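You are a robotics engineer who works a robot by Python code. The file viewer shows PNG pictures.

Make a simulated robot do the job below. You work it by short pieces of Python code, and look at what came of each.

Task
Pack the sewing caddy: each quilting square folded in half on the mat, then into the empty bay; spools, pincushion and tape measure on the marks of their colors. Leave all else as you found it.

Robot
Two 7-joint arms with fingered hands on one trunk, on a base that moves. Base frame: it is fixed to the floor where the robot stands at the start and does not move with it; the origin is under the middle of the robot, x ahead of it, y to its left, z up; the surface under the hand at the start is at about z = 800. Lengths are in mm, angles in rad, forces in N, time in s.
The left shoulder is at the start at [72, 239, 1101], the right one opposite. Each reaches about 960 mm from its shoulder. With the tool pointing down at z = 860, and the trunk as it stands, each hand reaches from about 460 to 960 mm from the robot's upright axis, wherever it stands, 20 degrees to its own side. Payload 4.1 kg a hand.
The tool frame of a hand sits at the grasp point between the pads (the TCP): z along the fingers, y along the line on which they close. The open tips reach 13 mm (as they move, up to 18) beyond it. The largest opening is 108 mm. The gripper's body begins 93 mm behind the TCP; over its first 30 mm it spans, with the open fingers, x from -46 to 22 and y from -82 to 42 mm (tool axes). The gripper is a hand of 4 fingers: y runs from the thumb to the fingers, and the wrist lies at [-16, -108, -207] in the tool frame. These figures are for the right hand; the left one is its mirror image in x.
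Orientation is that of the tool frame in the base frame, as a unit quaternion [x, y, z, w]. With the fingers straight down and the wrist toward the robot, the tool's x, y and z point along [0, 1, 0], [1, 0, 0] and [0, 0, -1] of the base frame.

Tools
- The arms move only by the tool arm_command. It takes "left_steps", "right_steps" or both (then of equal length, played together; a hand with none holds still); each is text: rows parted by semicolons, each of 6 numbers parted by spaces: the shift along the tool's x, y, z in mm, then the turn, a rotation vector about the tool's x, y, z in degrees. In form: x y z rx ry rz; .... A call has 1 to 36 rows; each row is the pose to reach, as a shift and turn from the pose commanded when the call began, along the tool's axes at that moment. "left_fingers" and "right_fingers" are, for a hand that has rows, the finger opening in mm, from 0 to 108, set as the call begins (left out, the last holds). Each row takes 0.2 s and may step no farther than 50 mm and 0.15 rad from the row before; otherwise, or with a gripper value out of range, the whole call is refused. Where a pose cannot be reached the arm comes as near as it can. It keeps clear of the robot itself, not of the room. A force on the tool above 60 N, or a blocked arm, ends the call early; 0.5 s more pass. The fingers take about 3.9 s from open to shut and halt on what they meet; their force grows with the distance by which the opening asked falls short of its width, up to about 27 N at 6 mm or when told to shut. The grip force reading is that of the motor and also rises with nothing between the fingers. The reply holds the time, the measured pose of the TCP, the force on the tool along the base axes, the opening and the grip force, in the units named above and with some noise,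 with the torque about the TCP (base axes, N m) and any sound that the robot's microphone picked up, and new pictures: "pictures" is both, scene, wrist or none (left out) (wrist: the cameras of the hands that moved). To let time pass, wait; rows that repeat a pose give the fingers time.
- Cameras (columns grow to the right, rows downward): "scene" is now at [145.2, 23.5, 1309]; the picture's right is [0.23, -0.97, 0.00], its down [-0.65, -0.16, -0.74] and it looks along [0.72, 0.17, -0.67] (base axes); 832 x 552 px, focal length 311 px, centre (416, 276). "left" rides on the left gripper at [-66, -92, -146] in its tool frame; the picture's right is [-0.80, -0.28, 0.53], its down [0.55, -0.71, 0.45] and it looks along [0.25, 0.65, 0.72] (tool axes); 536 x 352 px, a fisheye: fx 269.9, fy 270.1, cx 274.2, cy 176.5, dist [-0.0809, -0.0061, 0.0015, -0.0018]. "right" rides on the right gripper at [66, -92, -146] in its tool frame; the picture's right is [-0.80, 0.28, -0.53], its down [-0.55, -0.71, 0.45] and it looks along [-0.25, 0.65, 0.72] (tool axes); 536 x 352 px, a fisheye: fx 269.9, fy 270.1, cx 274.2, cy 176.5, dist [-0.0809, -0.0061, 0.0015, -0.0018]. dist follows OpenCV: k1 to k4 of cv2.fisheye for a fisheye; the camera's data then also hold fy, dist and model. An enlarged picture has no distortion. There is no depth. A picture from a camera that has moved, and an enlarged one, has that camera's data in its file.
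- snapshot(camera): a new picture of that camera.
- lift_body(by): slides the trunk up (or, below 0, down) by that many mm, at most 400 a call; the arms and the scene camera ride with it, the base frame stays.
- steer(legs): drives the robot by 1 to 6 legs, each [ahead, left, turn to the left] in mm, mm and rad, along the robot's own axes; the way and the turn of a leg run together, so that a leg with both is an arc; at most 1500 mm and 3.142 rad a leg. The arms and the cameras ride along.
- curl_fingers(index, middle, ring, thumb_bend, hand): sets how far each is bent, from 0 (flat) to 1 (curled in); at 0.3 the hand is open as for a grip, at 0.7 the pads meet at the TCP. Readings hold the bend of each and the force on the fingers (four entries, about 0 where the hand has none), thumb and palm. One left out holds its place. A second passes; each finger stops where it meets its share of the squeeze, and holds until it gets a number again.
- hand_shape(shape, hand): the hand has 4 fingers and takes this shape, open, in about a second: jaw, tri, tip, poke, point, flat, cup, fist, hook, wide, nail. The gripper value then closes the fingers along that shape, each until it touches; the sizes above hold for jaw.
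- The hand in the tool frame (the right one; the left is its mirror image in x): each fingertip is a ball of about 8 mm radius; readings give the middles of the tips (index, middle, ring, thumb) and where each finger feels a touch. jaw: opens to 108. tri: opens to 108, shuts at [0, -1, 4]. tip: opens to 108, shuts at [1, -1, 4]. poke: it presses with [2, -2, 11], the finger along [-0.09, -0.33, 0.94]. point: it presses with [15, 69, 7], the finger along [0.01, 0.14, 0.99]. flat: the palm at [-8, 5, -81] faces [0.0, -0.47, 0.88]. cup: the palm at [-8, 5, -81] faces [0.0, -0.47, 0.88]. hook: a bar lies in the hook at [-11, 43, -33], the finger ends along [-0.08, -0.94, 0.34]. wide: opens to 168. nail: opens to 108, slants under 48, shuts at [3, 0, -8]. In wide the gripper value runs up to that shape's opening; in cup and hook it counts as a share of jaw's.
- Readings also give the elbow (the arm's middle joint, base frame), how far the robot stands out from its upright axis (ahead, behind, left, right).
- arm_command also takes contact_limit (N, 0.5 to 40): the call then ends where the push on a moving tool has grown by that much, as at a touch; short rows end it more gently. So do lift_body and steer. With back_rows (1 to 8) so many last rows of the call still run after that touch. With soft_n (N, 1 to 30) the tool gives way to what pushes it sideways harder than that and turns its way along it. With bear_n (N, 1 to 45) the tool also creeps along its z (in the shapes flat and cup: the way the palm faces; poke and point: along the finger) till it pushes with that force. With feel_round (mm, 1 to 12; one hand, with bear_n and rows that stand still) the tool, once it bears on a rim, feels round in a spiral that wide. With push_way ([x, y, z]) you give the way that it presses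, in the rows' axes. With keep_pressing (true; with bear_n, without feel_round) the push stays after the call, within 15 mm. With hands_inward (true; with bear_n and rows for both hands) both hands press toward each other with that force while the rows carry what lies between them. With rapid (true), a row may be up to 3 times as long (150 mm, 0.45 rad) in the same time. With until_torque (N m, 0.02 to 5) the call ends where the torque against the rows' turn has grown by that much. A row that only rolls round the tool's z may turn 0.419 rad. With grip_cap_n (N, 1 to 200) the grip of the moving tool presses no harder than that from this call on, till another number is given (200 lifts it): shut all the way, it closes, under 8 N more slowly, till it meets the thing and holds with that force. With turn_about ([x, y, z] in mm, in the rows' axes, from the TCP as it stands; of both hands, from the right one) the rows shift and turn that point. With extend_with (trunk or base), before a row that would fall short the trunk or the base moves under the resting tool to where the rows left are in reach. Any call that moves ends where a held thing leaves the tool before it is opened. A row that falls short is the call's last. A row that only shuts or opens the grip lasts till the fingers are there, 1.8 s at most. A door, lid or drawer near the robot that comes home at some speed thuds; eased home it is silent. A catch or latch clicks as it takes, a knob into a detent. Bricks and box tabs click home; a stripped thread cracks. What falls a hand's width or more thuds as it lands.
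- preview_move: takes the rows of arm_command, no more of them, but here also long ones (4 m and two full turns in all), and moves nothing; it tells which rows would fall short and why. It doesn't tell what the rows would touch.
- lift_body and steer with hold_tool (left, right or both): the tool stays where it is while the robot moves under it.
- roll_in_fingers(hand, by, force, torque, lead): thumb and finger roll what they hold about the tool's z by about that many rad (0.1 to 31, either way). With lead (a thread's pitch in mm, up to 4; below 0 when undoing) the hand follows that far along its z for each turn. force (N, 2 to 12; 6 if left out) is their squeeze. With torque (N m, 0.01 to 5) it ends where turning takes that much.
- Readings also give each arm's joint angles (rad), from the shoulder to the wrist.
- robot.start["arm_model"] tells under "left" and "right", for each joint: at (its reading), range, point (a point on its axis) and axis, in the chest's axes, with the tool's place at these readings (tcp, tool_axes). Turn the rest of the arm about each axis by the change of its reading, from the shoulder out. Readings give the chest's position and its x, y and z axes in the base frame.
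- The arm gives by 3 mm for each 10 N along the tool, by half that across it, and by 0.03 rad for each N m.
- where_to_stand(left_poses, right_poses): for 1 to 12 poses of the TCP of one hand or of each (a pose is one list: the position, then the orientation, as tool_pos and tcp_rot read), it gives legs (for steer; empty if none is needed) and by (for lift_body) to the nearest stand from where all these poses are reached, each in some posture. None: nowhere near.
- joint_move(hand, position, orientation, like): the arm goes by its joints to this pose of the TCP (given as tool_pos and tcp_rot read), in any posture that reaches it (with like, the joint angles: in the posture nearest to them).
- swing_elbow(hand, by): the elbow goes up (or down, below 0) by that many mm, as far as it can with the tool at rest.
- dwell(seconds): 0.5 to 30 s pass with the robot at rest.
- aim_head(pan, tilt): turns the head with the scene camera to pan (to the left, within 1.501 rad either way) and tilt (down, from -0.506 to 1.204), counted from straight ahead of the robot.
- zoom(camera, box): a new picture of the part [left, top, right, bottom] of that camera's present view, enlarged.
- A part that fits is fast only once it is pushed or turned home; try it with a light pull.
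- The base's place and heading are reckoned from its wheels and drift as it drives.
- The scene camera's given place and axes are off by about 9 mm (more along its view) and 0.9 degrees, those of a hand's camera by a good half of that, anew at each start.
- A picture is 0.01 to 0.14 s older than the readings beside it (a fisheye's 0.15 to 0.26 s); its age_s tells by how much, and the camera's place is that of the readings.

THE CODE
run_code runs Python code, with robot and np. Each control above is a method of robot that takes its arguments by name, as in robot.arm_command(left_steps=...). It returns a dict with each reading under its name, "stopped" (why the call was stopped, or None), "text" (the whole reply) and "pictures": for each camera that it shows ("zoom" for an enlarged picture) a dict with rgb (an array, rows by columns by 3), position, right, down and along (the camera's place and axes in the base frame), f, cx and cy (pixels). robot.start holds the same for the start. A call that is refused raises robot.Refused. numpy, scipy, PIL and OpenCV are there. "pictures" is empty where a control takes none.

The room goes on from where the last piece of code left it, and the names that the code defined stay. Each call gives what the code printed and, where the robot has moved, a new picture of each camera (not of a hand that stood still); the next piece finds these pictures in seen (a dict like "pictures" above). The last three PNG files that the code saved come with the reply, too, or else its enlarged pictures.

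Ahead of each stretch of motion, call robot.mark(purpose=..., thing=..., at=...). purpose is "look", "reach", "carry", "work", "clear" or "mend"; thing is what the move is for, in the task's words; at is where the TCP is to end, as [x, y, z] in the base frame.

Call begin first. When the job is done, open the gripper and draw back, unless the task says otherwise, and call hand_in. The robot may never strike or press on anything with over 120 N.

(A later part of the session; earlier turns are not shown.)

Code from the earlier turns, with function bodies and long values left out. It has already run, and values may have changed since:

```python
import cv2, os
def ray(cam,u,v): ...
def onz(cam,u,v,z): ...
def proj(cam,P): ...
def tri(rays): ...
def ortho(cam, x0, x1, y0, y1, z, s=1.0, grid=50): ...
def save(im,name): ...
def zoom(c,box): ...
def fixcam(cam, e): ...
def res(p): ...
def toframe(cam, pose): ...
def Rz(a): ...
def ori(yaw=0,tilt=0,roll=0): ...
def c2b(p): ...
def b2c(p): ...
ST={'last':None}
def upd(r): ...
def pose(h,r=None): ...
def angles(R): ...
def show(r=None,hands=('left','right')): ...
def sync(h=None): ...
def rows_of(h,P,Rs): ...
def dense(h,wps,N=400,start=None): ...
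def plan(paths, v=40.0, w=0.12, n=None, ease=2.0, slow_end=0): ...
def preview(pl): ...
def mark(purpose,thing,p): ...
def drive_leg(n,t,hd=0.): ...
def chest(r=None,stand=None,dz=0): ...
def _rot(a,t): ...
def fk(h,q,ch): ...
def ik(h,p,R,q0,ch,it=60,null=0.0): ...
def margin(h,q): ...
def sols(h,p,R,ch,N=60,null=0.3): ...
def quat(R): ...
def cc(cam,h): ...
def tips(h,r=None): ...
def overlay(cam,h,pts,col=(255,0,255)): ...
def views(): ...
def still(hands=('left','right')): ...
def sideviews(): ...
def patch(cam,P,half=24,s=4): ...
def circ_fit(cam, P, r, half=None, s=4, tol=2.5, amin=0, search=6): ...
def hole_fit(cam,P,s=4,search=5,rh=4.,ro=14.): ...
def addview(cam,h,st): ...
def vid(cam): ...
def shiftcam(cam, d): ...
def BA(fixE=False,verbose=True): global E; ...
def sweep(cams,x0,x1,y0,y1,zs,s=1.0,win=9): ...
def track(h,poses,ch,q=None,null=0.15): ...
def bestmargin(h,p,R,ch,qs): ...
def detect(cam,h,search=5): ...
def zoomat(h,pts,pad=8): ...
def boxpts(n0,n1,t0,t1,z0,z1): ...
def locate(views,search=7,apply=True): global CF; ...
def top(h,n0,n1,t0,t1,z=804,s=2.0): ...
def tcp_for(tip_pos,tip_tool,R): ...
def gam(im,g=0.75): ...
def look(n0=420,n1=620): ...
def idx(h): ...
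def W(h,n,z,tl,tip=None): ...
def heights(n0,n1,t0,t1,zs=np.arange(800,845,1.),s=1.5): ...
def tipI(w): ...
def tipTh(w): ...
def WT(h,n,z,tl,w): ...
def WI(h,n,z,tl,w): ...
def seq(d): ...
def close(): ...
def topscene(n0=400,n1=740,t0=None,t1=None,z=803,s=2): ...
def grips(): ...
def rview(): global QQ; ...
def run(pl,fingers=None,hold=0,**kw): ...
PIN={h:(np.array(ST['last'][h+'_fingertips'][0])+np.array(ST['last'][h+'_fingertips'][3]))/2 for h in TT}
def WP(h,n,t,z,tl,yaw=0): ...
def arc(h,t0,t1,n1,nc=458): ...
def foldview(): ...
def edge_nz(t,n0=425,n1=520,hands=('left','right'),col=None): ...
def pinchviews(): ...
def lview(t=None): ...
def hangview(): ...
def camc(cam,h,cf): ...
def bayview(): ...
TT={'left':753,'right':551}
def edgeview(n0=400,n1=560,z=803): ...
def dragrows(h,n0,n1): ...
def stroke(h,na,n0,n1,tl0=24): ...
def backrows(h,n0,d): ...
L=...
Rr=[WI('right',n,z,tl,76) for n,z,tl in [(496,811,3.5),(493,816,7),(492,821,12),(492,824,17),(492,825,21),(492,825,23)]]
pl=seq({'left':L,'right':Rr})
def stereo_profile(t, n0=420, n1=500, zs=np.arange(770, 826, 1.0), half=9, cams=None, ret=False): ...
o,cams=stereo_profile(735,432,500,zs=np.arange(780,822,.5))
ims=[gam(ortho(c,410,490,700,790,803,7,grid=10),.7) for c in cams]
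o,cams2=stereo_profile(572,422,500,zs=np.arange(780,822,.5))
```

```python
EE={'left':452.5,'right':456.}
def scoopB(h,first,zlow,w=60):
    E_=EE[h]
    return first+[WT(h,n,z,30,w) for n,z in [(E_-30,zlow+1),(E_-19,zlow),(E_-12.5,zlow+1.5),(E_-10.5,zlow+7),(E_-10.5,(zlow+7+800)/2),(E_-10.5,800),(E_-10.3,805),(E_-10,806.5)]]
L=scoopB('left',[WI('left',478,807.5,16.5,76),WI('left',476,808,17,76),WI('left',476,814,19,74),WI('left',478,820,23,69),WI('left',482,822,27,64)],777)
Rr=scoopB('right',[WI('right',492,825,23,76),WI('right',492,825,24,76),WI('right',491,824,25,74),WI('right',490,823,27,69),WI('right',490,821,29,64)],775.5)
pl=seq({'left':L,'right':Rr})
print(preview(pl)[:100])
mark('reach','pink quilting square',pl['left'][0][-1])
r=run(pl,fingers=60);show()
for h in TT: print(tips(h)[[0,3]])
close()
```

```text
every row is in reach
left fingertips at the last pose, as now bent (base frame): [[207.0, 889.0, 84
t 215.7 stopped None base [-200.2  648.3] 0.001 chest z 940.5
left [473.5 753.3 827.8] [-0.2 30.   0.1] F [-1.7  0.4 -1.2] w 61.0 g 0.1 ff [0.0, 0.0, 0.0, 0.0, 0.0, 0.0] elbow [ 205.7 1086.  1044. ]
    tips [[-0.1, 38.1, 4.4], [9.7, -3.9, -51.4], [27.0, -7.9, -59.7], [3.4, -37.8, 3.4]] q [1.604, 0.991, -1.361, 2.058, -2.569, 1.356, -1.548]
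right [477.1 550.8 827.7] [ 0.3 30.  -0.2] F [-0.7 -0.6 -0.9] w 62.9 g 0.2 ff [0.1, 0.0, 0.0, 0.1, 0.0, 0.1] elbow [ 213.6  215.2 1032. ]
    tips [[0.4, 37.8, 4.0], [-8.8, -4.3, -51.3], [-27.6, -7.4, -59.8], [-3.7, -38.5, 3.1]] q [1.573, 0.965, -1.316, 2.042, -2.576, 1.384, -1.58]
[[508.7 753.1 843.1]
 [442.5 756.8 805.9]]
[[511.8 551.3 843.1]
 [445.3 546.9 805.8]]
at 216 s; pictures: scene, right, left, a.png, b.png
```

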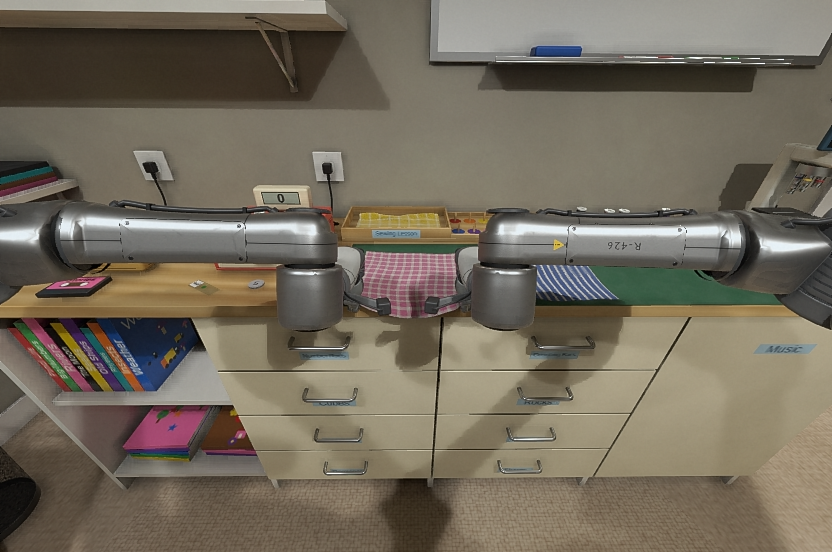

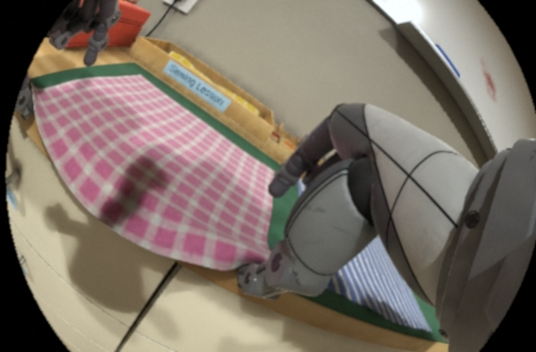

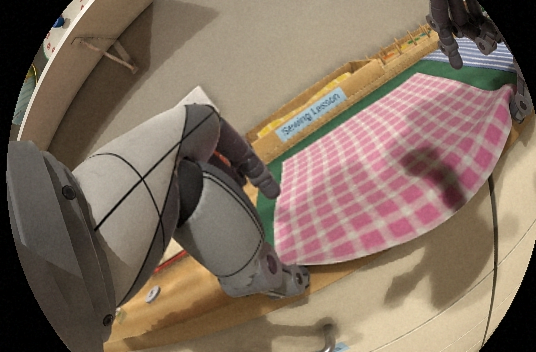

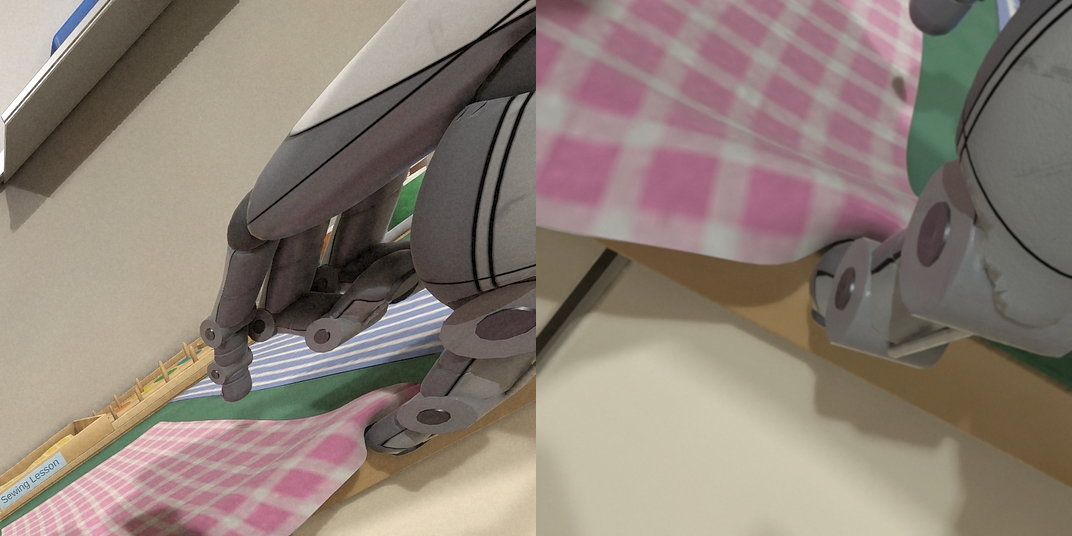

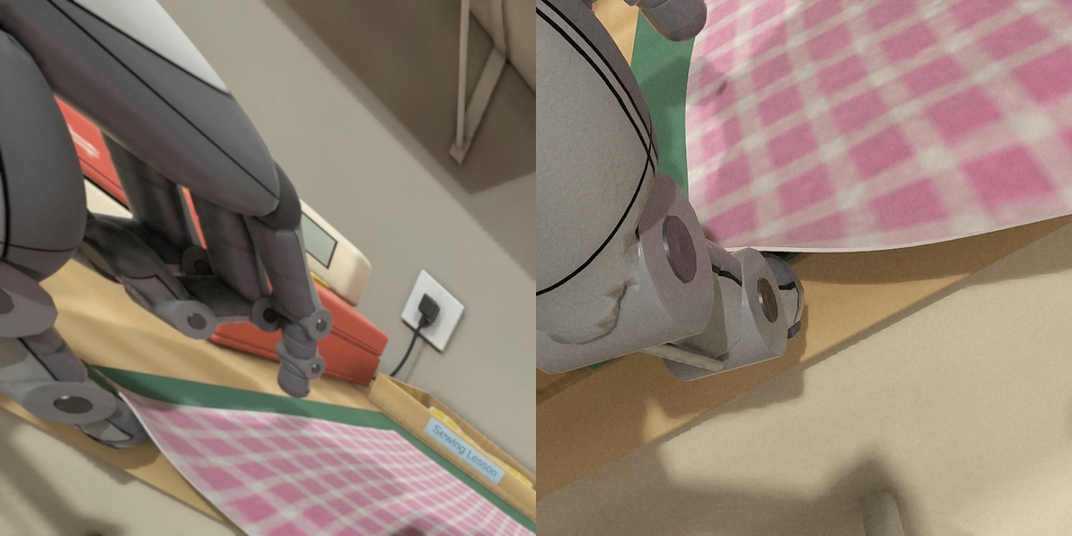

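```python
def scoopC(h,adv,w0=60,w1=20,tl0=30,tl1=26):
    E_=EE[h];P=[(-9.5,809.5),(-7,813.5),(-2.5,815.8),(adv*0.4,816.3),(adv*0.75,816.3),(adv,816.3),(adv,816),(adv,815.8),(adv,815.5)]
    out=[]
    for k,(dn,z) in enumerate(P):
        w=max(w1,w0-5.6*(k+0.5));tl=tl0+(tl1-tl0)*max(0,(k-3)/5)
        out.append(WT(h,E_+dn,z,tl,w))
    return out
pl=seq({'left':scoopC('left',9),'right':scoopC('right',6)})
mark('reach','pink quilting square',pl['left'][0][-1])
r=run(pl,fingers=20);show()
for h in TT: print(tips(h)[[0,3]])
pinchviews()
```

```text
t 218.0 stopped None base [-200.2  648.3] 0.001 chest z 940.5
left [475.7 753.5 825.8] [-0.2 26.1  0.1] F [-0.1 -0.5  0.1] w 18.1 g 0.1 ff [0.0, 0.1, 0.0, 0.0, 0.0, 0.0] elbow [ 205.2 1085.1 1047. ]
    tips [[-1.0, 16.3, 5.5], [9.7, -3.9, -51.4], [27.0, -7.9, -59.7], [1.4, -18.3, 3.0]] q [1.614, 0.991, -1.356, 2.005, -2.478, 1.319, -1.602]
right [476.5 550.9 825.8] [ 0.  26.   0.1] F [-0.6  0.1  0.1] w 22.0 g 0.0 ff [0.0, 0.0, 0.0, 0.0, 0.0, 0.1] elbow [ 212.6  215.5 1036. ]
    tips [[-0.2, 17.0, 3.4], [-8.8, -4.3, -51.3], [-27.6, -7.4, -59.8], [-1.4, -19.4, 3.0]] q [1.581, 0.967, -1.306, 1.997, -2.485, 1.354, -1.623]
[[492.8 752.5 828. ]
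 [460.6 755.  815. ]]
[[493.3 550.7 830.2]
 [460.4 549.5 814.6]]
at 218 s; pictures: scene, right, left, a.png, b.png
```

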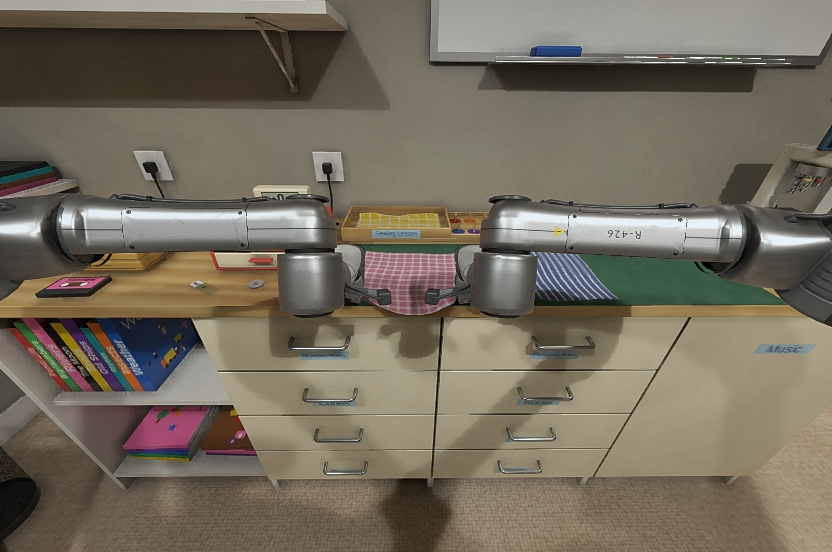

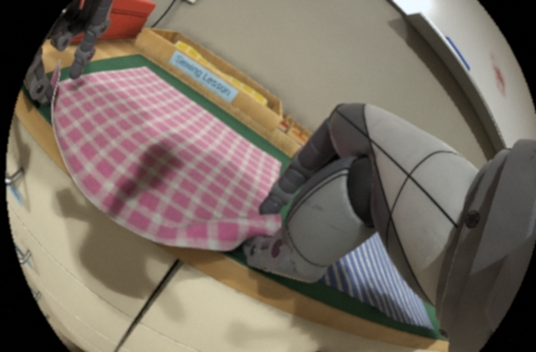

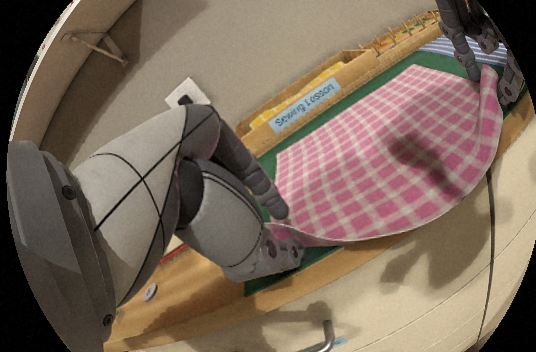

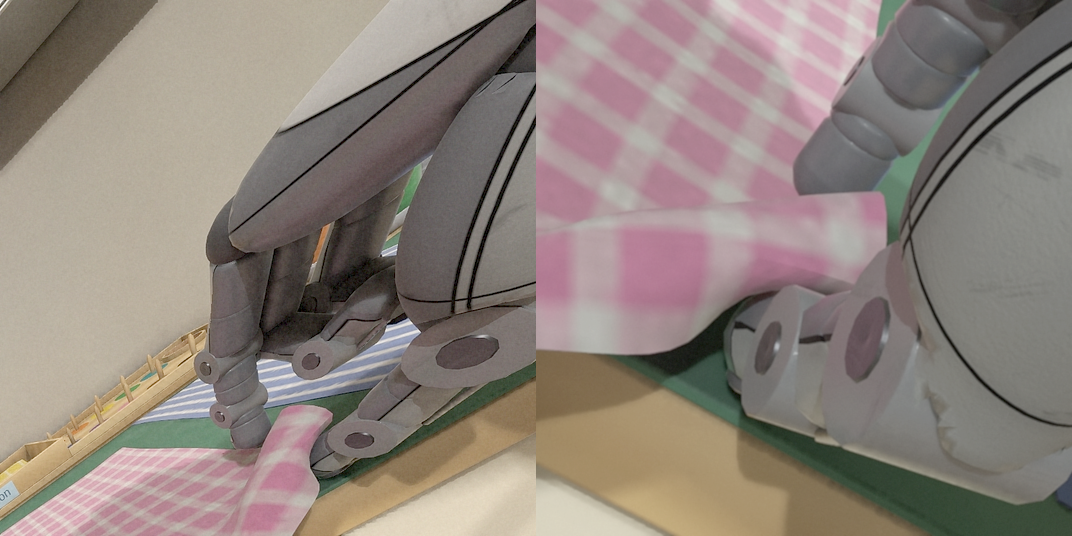

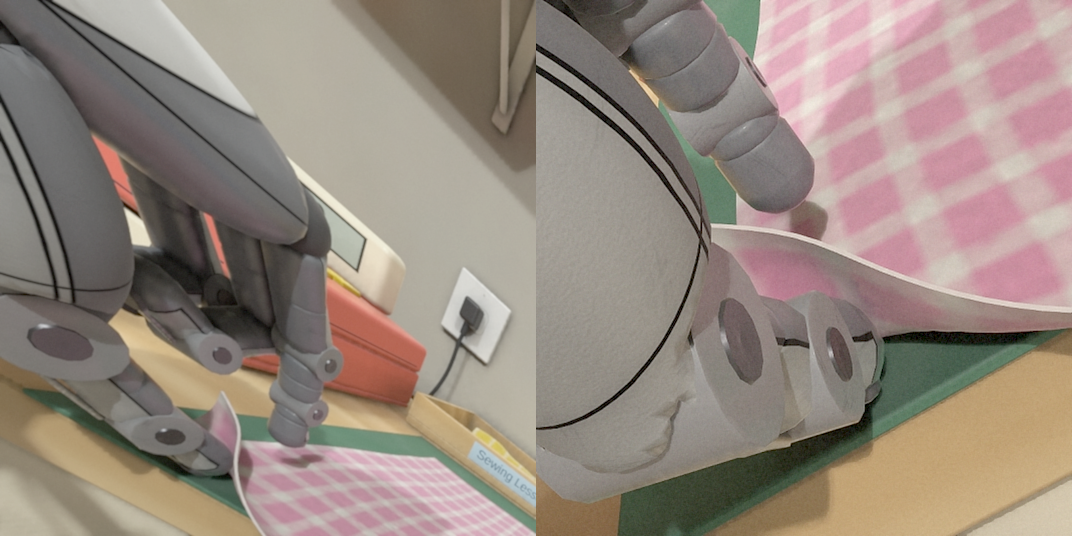

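```python
def ann(cam,h,pts,cols=None):
    c=cc(cam,h);im=gam(cam['rgb'],.7).copy()
    for i,(u,v) in enumerate(proj(c,pts)): cv2.circle(im,(int(u),int(v)),3,(255,0,0) if cols is None else cols[i],1)
    return im
T=tips('right')
a=zoom('left',[462,42,530,110]);b=zoom('right',[215,190,295,270])
save(np.hstack([ann(a,'left',T[[0,3]]),ann(b,'right',T[[0,3]])]),'a.png')
ca,cb=cc(a,'left'),cc(b,'right')
# side view: project the left camera's picture on the plane t = thumb's t
def sideview(cam,t,n0=430,n1=520,z0=790,z1=860,s=8):
    N,Z=np.meshgrid(np.arange(n1,n0,-1/s),np.arange(z1,z0,-1/s));P=np.stack([N.ravel(),np.full(N.size,t),Z.ravel()],-1)
    uv=proj(cam,P).reshape(N.shape+(2,)).astype(np.float32);im=gam(cv2.remap(np.ascontiguousarray(cam['rgb']),uv[...,0],uv[...,1],cv2.INTER_CUBIC),.7).copy()
    for n in range(int(np.ceil(n0/10)*10),n1,10): x=int((n1-n)*s);cv2.line(im,(x,0),(x,10),(255,255,255));cv2.putText(im,str(n),(x-12,22),0,.4,(255,255,255))
    for z in range(int(np.ceil(z0/10)*10),z1,10): y=int((z1-z)*s);cv2.line(im,(0,y),(10,y),(255,255,255));cv2.putText(im,str(z),(12,y+4),0,.4,(255,255,255))
    return im
def sideann(cam,h,t=None,**k):
    T=tips(h);t=T[3][1] if t is None else t;im=sideview(cam,t,**k);n1=k.get('n1',520);z1=k.get('z1',860);s=k.get('s',8)
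    for P in T[[0,3]]: cv2.circle(im,(int((n1-P[0])*s),int((z1-P[2])*s)),8*s,(255,0,0),1)
    return im
save(np.hstack([sideann(ca,'right'),sideann(cb,'right')]),'b.png')
```

```text
at 218 s; pictures: a.png, b.png
```

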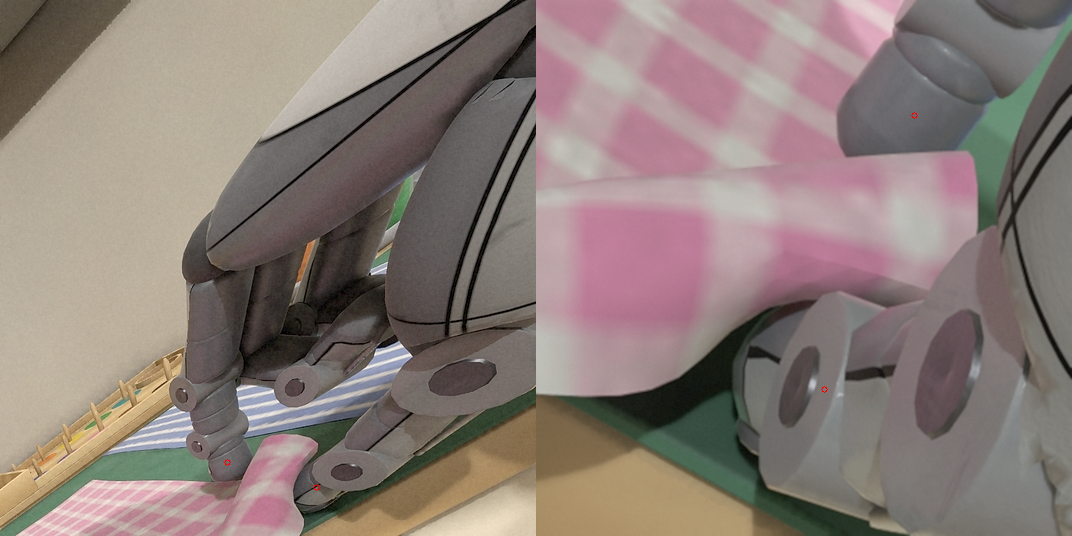

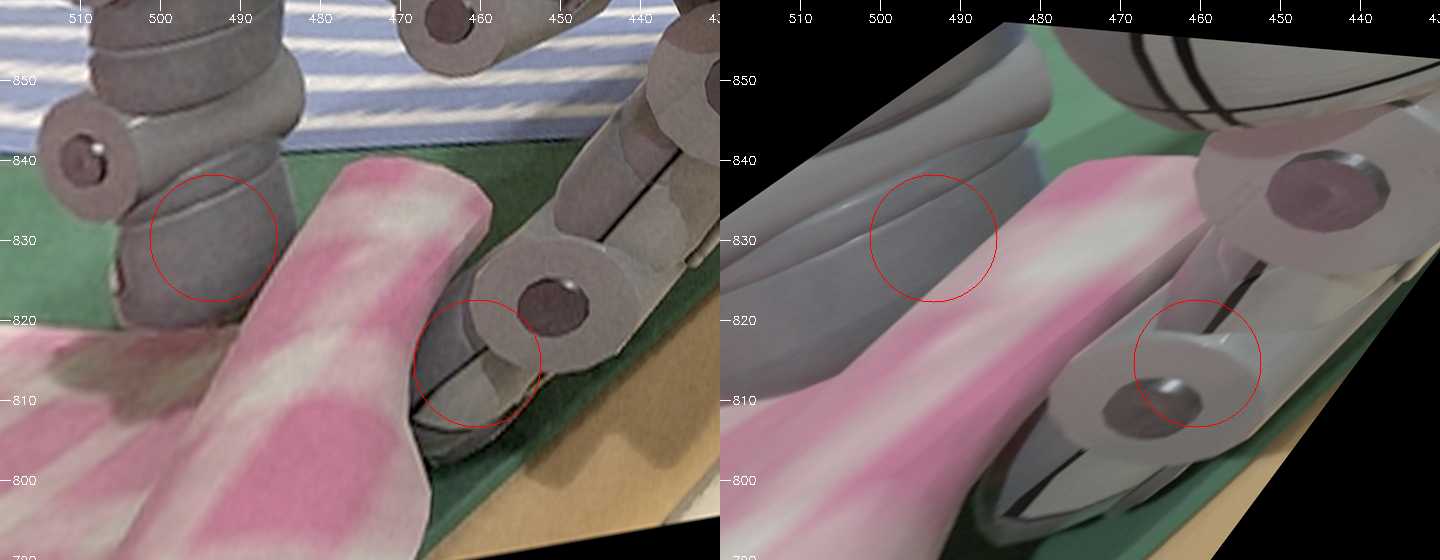

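```python
def shutrows(h,n0,n1,z0=815.5,z1=814,tl0=26,tl1=18,w0=20):
    out=[]
    for k in range(7):
        s=min(1,(k+1)/4);w=max(0,w0-5.6*(k+0.5))
        out.append(WT(h,n0+(n1-n0)*s,z0+(z1-z0)*s,tl0+(tl1-tl0)*s,w))
    return out
pl=seq({'left':shutrows('left',461.5,462.5),'right':shutrows('right',462,468)})
mark('reach','pink quilting square',pl['left'][0][-1])
r=run(pl,fingers=0,grip_cap_n=10);show()
for h in TT: print(tips(h)[[0,3]])
def sides():
    a=zoom('left',[462,42,530,110]);b=zoom('right',[15,35,90,110]);ca,cb=cc(a,'left'),cc(b,'right')
    n=int(np.mean([tips(h)[3][0] for h in TT]));z=int(np.mean([tips(h)[3][2] for h in TT]))
    k=dict(n0=n-40,n1=n+55,z0=z-30,z1=z+45,s=7)
    save(np.hstack([sideann(cb,'left',**k),sideann(ca,'right',**k)]),'a.png')
    c=zoom('left',[240,170,360,290]);d=zoom('right',[190,170,310,290]);save(np.hstack([gam(c['rgb'],.65),gam(d['rgb'],.65)]),'b.png')
sides()
```

```text
t 219.8 stopped None base [-200.2  648.3] 0.001 chest z 940.5
left [468.  752.8 819.9] [-0.1 18.3  0.1] F [2.1 0.1 1.7] w 0.0 g 9.7 ff [0.0, 0.2, 0.1, 0.0, 2.0, 0.1] elbow [ 205.4 1082.9 1051. ]
    tips [[-1.7, 5.8, 4.8], [10.0, -4.4, -56.7], [26.7, -7.8, -66.3], [-0.7, -9.6, 3.8]] q [1.628, 0.988, -1.351, 1.932, -2.307, 1.286, -1.695]
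right [474.3 551.  820.4] [ 0.1 18.1  0.1] F [ 0.7 -0.3  4.4] w 0.0 g 10.0 ff [0.0, 0.0, 0.1, 0.0, 4.1, 0.1] elbow [ 213.7  218.3 1040. ]
    tips [[2.4, 5.2, 5.4], [-9.2, -4.1, -54.0], [-27.3, -8.6, -63.7], [0.9, -9.8, 3.7]] q [1.593, 0.962, -1.299, 1.904, -2.314, 1.312, -1.726]
[[475.1 751.1 817.2]
 [460.1 752.1 813.3]]
[[480.9 553.4 816.9]
 [466.1 551.9 813.8]]
at 221 s; pictures: scene, right, left, a.png, b.png
```

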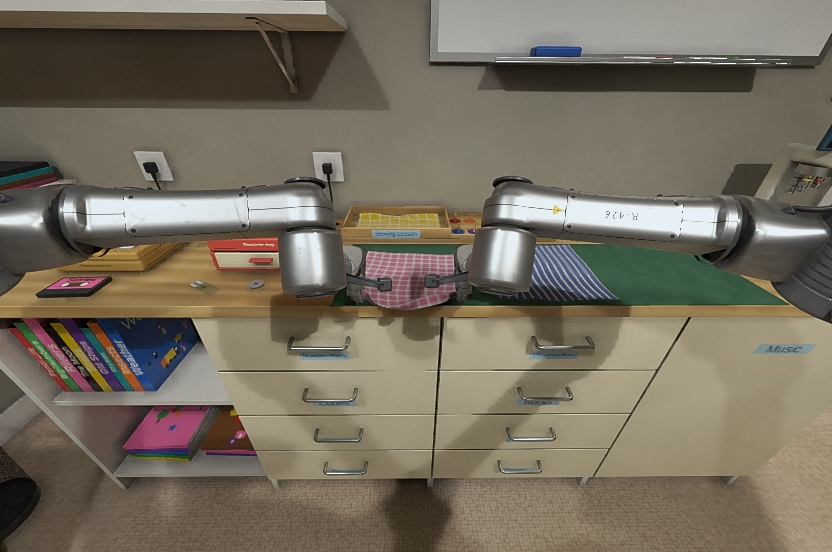

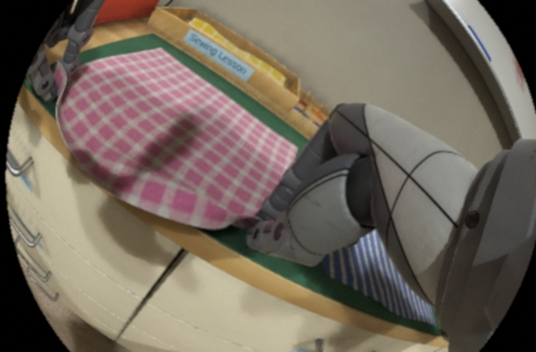

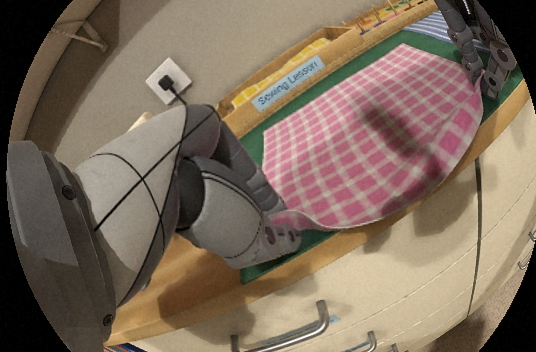

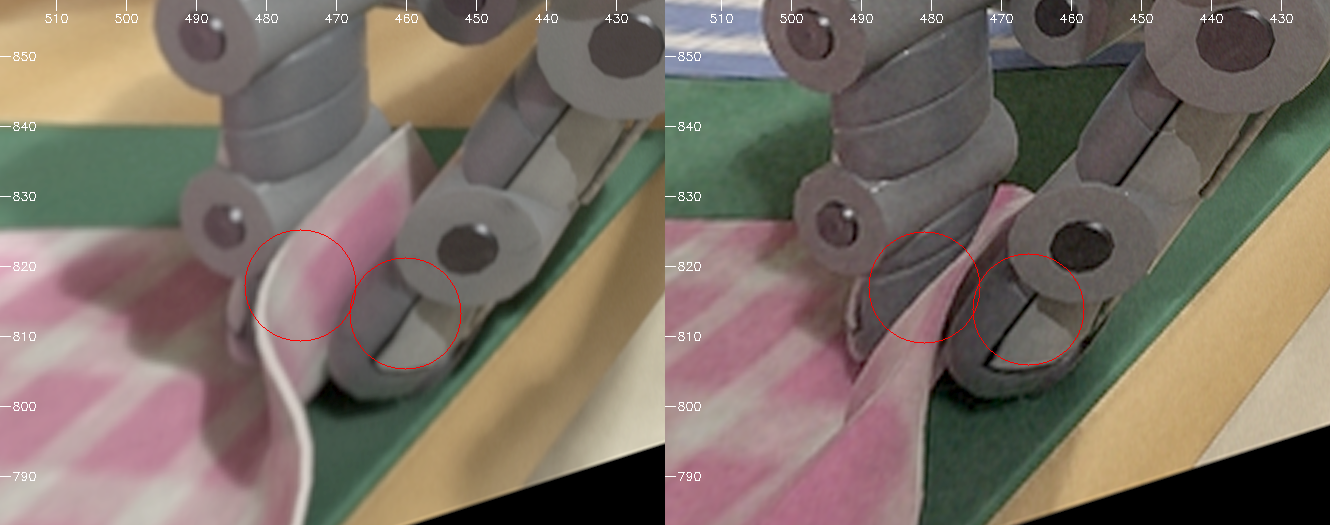

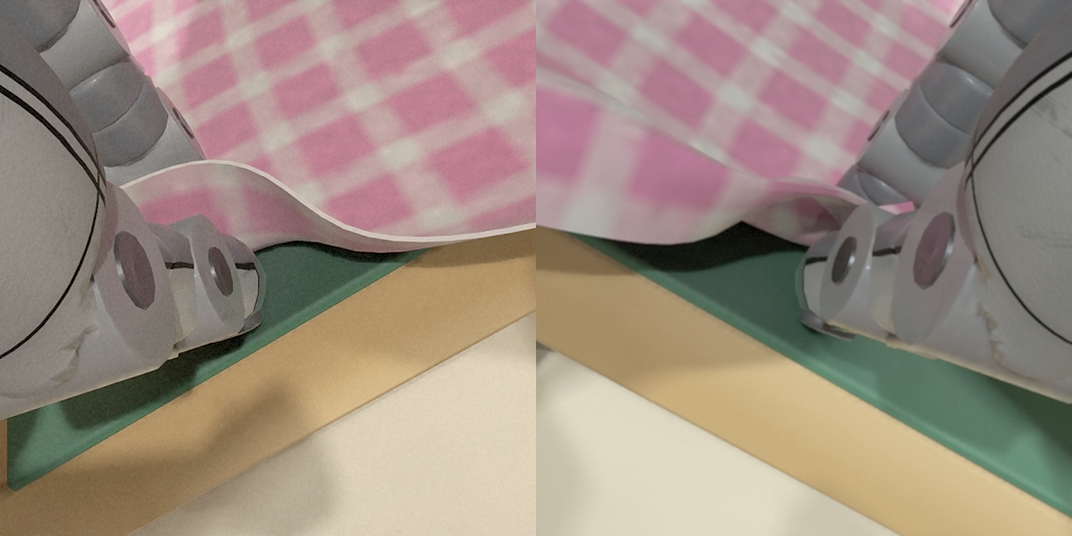

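```python
for h in TT: PIN[h]=np.array(ST['last'][h+'_fingertips'])[[0,3]].mean(0)
tp={'left':751.5,'right':553.5}
pl=plan({'left':[WP('left',n,tp['left'],z,18) for n,z in [(466,820),(455,824),(425,825)]],'right':[WP('right',n,tp['right'],z,18) for n,z in [(473,820),(466,824),(443,825)]]},v=11,ease=1.5)
mark('work','pink quilting square',pl['left'][0][-1])
r=run(pl);show();sides()
save(topscene(380,740,z=803,s=1.8),'c.png')
```

```text
t 223.2 stopped None base [-200.2  648.3] 0.001 chest z 940.5
left [424.5 752.6 829.8] [-0.  17.9  0.1] F [-0.8  1.5 -1.2] w 0.0 g 10.3 ff [0.0, 0.1, 0.0, 0.0, 0.0, 0.1] elbow [ 196.6 1090.6 1063. ]
    tips [[-1.7, 5.8, 4.8], [10.1, -3.5, -62.9], [26.1, -4.2, -70.8], [-0.7, -9.6, 3.8]] q [1.653, 1.023, -1.33, 2.066, -2.278, 1.374, -1.63]
right [443.2 551.1 829.5] [-0. 18.  0.] F [ 2.2  0.1 -1.6] w 0.0 g 9.5 ff [0.0, 0.0, 0.0, 0.1, 0.0, 0.0] elbow [ 207.1  212.3 1049. ]
    tips [[2.6, 4.6, 3.7], [-9.2, -1.8, -64.3], [-26.8, -3.9, -71.3], [0.9, -9.8, 3.7]] q [1.613, 0.988, -1.285, 2.004, -2.295, 1.379, -1.677]
at 225 s; pictures: scene, right, left, a.png, b.png, c.png
```

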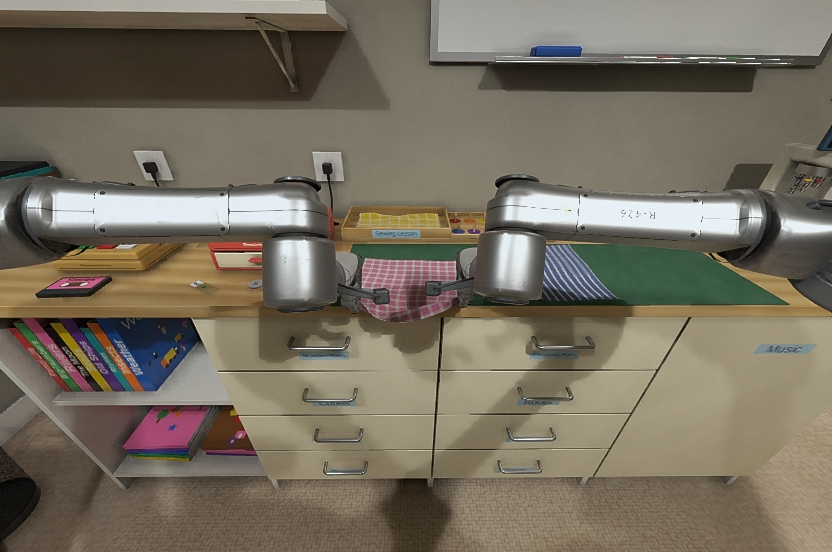

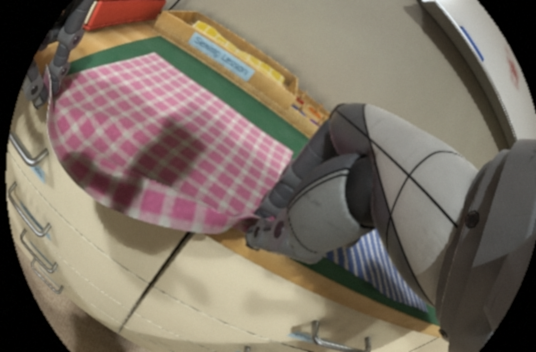

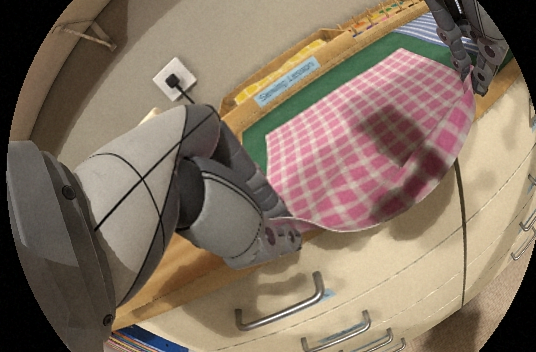

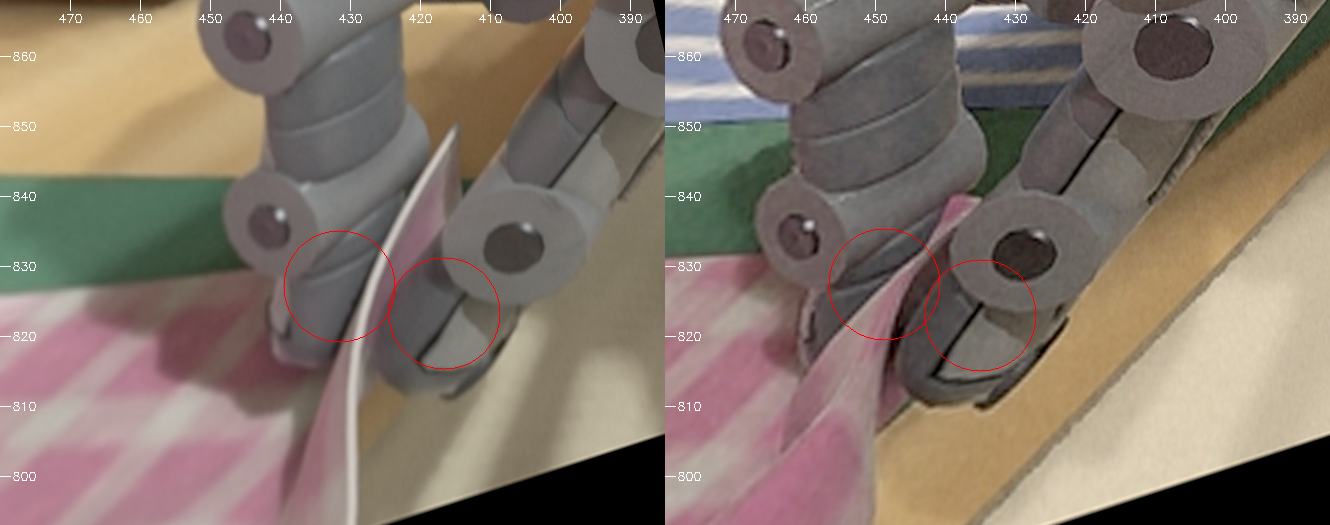

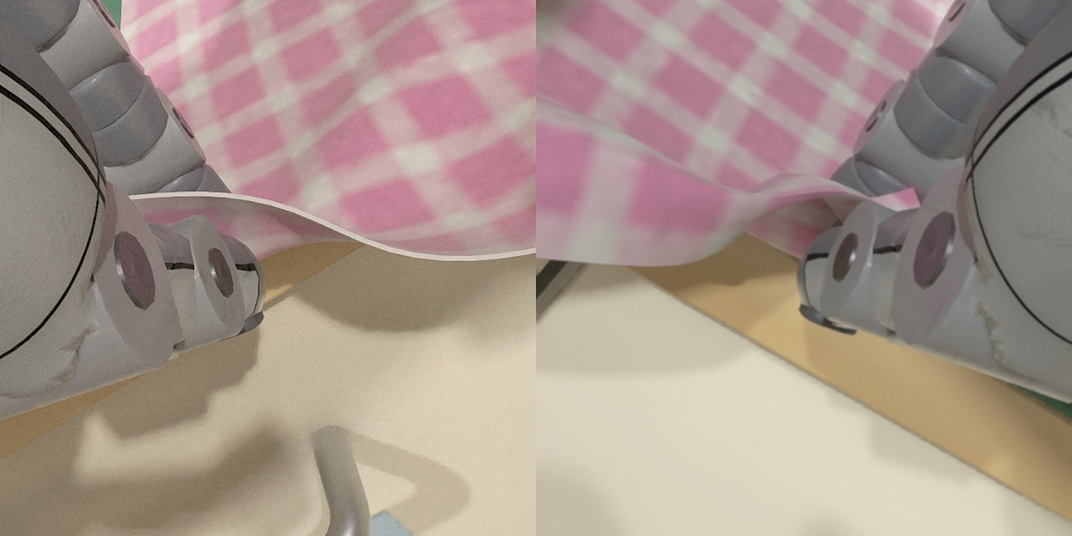

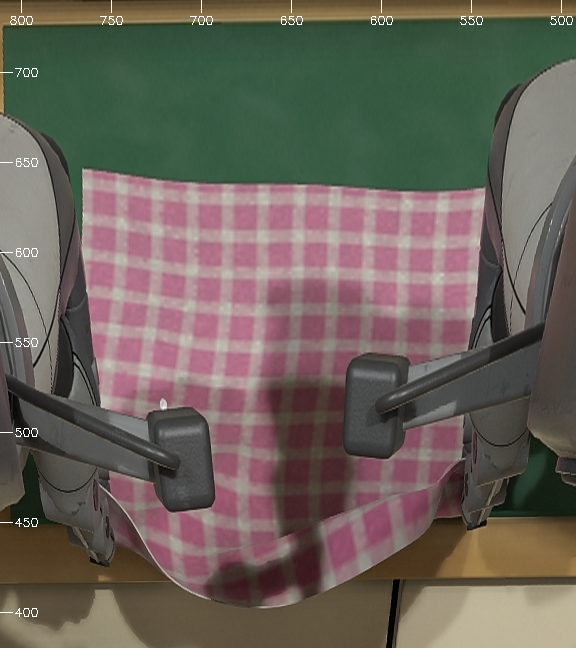

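```python
pl=plan({'left':[WP('left',361,tp['left'],825,18)],'right':[WP('right',389,tp['right'],825,18)]},v=13,ease=1.5)
print(preview(pl)[:60])
mark('work','pink quilting square',pl['left'][0][-1])
r=run(pl);show();sides()
save(topscene(380,660,z=803,s=2.4),'c.png')
```

```text
every row is in reach
left fingertips at the last pose, as n
t 231.6 stopped None base [-200.1  648.2] 0.001 chest z 940.5
left [360.8 753.3 829.7] [-0.  18.1  0.1] F [-0.2  0.7 -0.8] w 0.0 g 10.3 ff [0.1, 0.0, 0.1, 0.0, 0.0, 0.0] elbow [ 191.4 1093.7 1071. ]
    tips [[-1.7, 5.8, 4.8], [10.1, -3.5, -62.9], [26.1, -4.2, -70.8], [-1.0, -9.9, 3.0]] q [1.672, 1.042, -1.306, 2.26, -2.258, 1.504, -1.504]
right [389.5 551.7 830.1] [-0. 18.  0.] F [ 1.3 -0.1 -2. ] w 0.0 g 10.1 ff [0.1, 0.1, 0.0, 0.0, 0.0, 0.0] elbow [ 203.   207.5 1056. ]
    tips [[3.0, 6.1, 4.6], [-9.2, -1.8, -64.3], [-26.8, -3.9, -71.3], [0.9, -8.0, 4.0]] q [1.63, 1.007, -1.267, 2.168, -2.279, 1.489, -1.573]
at 234 s; pictures: scene, right, left, a.png, b.png, c.png
```

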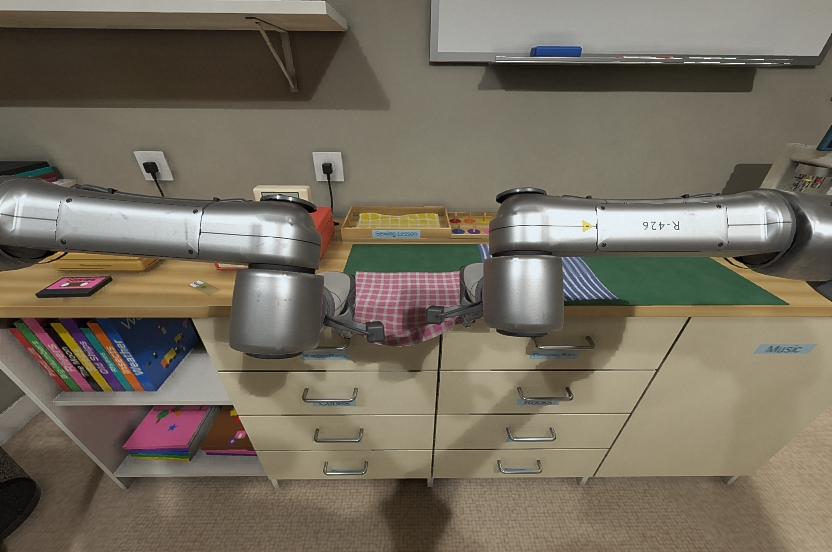

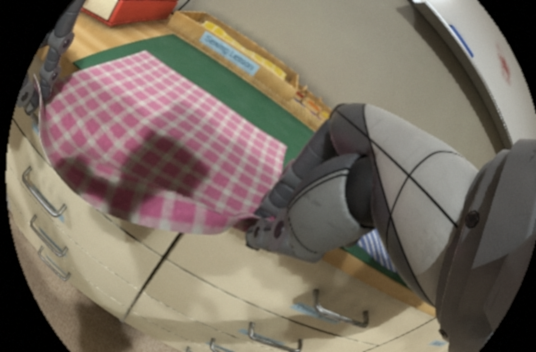

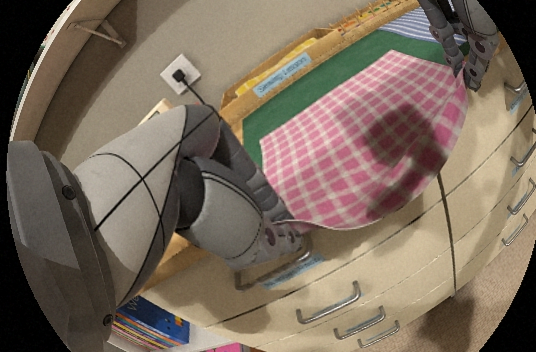

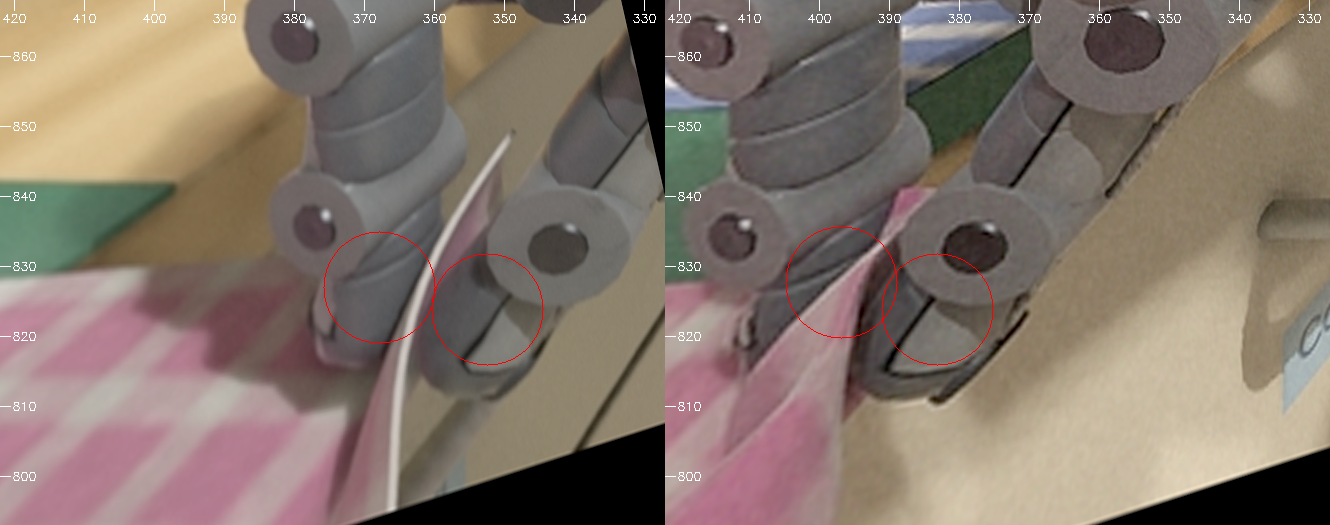

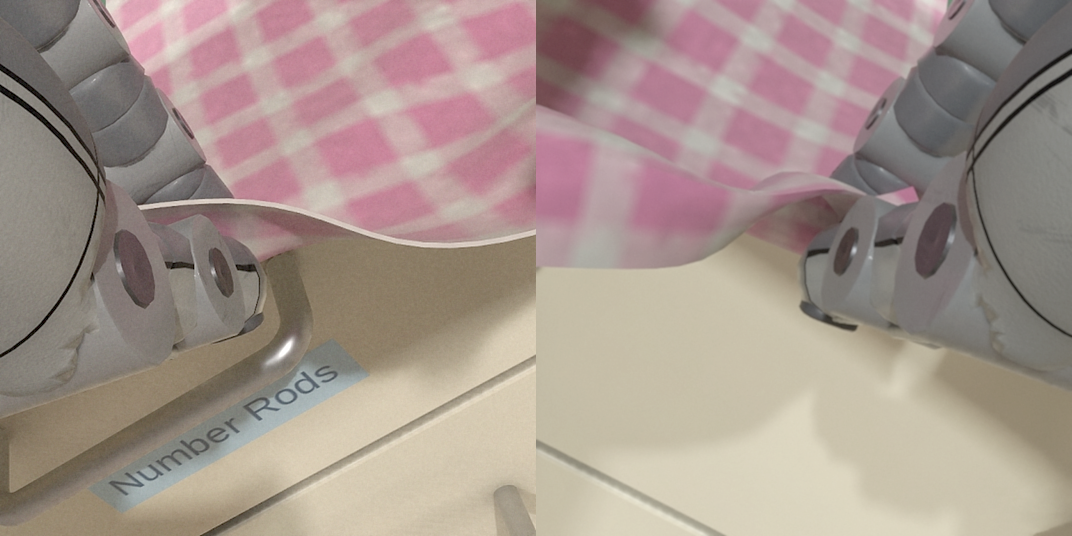

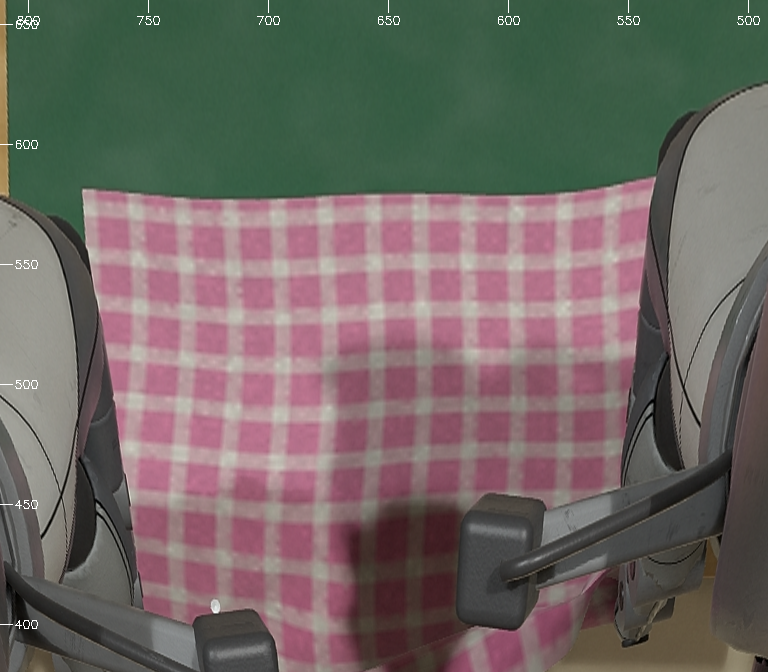

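```python
def arc2(h,t,nc,r,n1):
    A=[(nc+r*np.cos(np.radians(a)),803+r*np.sin(np.radians(a)),tl) for a,tl in [(140,14),(110,8),(83,2),(54,-4)]]+[(n1-0.125*r,803+0.44*r+(96-r)*0.15,-9),(n1,824,-12)]
    return [WP(h,n,t,z,tl) for n,z,tl in A]
pl=plan({'left':arc2('left',752,456,98,563),'right':arc2('right',553.5,460,74,542)},v=20,slow_end=1)
print(preview(pl)[:60],len(pl['left'][0]))
mark('work','pink quilting square',pl['left'][0][-1])
r=run(pl);show();foldview()
```

```text
every row is in reach
left fingertips at the last pose, as n 17
t 242.0 stopped None base [-200.2  648.3] 0.001 chest z 940.1
left [564.8 753.2 827.9] [  0.1 -11.9  -0.1] F [-1.4  1.4  0.9] w 0.0 g 10.7 ff [0.1, 0.1, 0.1, 0.0, 0.1, 0.1] elbow [ 252.1  993.7 1032. ]
    tips [[-1.7, 5.8, 4.8], [10.1, -3.5, -62.9], [26.1, -4.2, -70.8], [-1.0, -9.9, 3.0]] q [1.637, 0.719, -1.295, 1.026, -1.7, 1.332, -2.473]
right [544.8 551.4 828. ] [  0.1 -11.8   0.2] F [-0.8  1.9  0.8] w 0.0 g 10.0 ff [0.0, 0.0, 0.0, 0.0, 0.0, 0.0] elbow [ 251.   291.8 1027. ]
    tips [[3.0, 6.1, 4.6], [-9.2, -1.8, -64.3], [-26.8, -3.9, -71.3], [0.9, -8.0, 4.0]] q [1.614, 0.744, -1.241, 1.129, -1.747, 1.372, -2.403]
at 244 s; pictures: scene, right, left, c.png, b.png, a.png
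```

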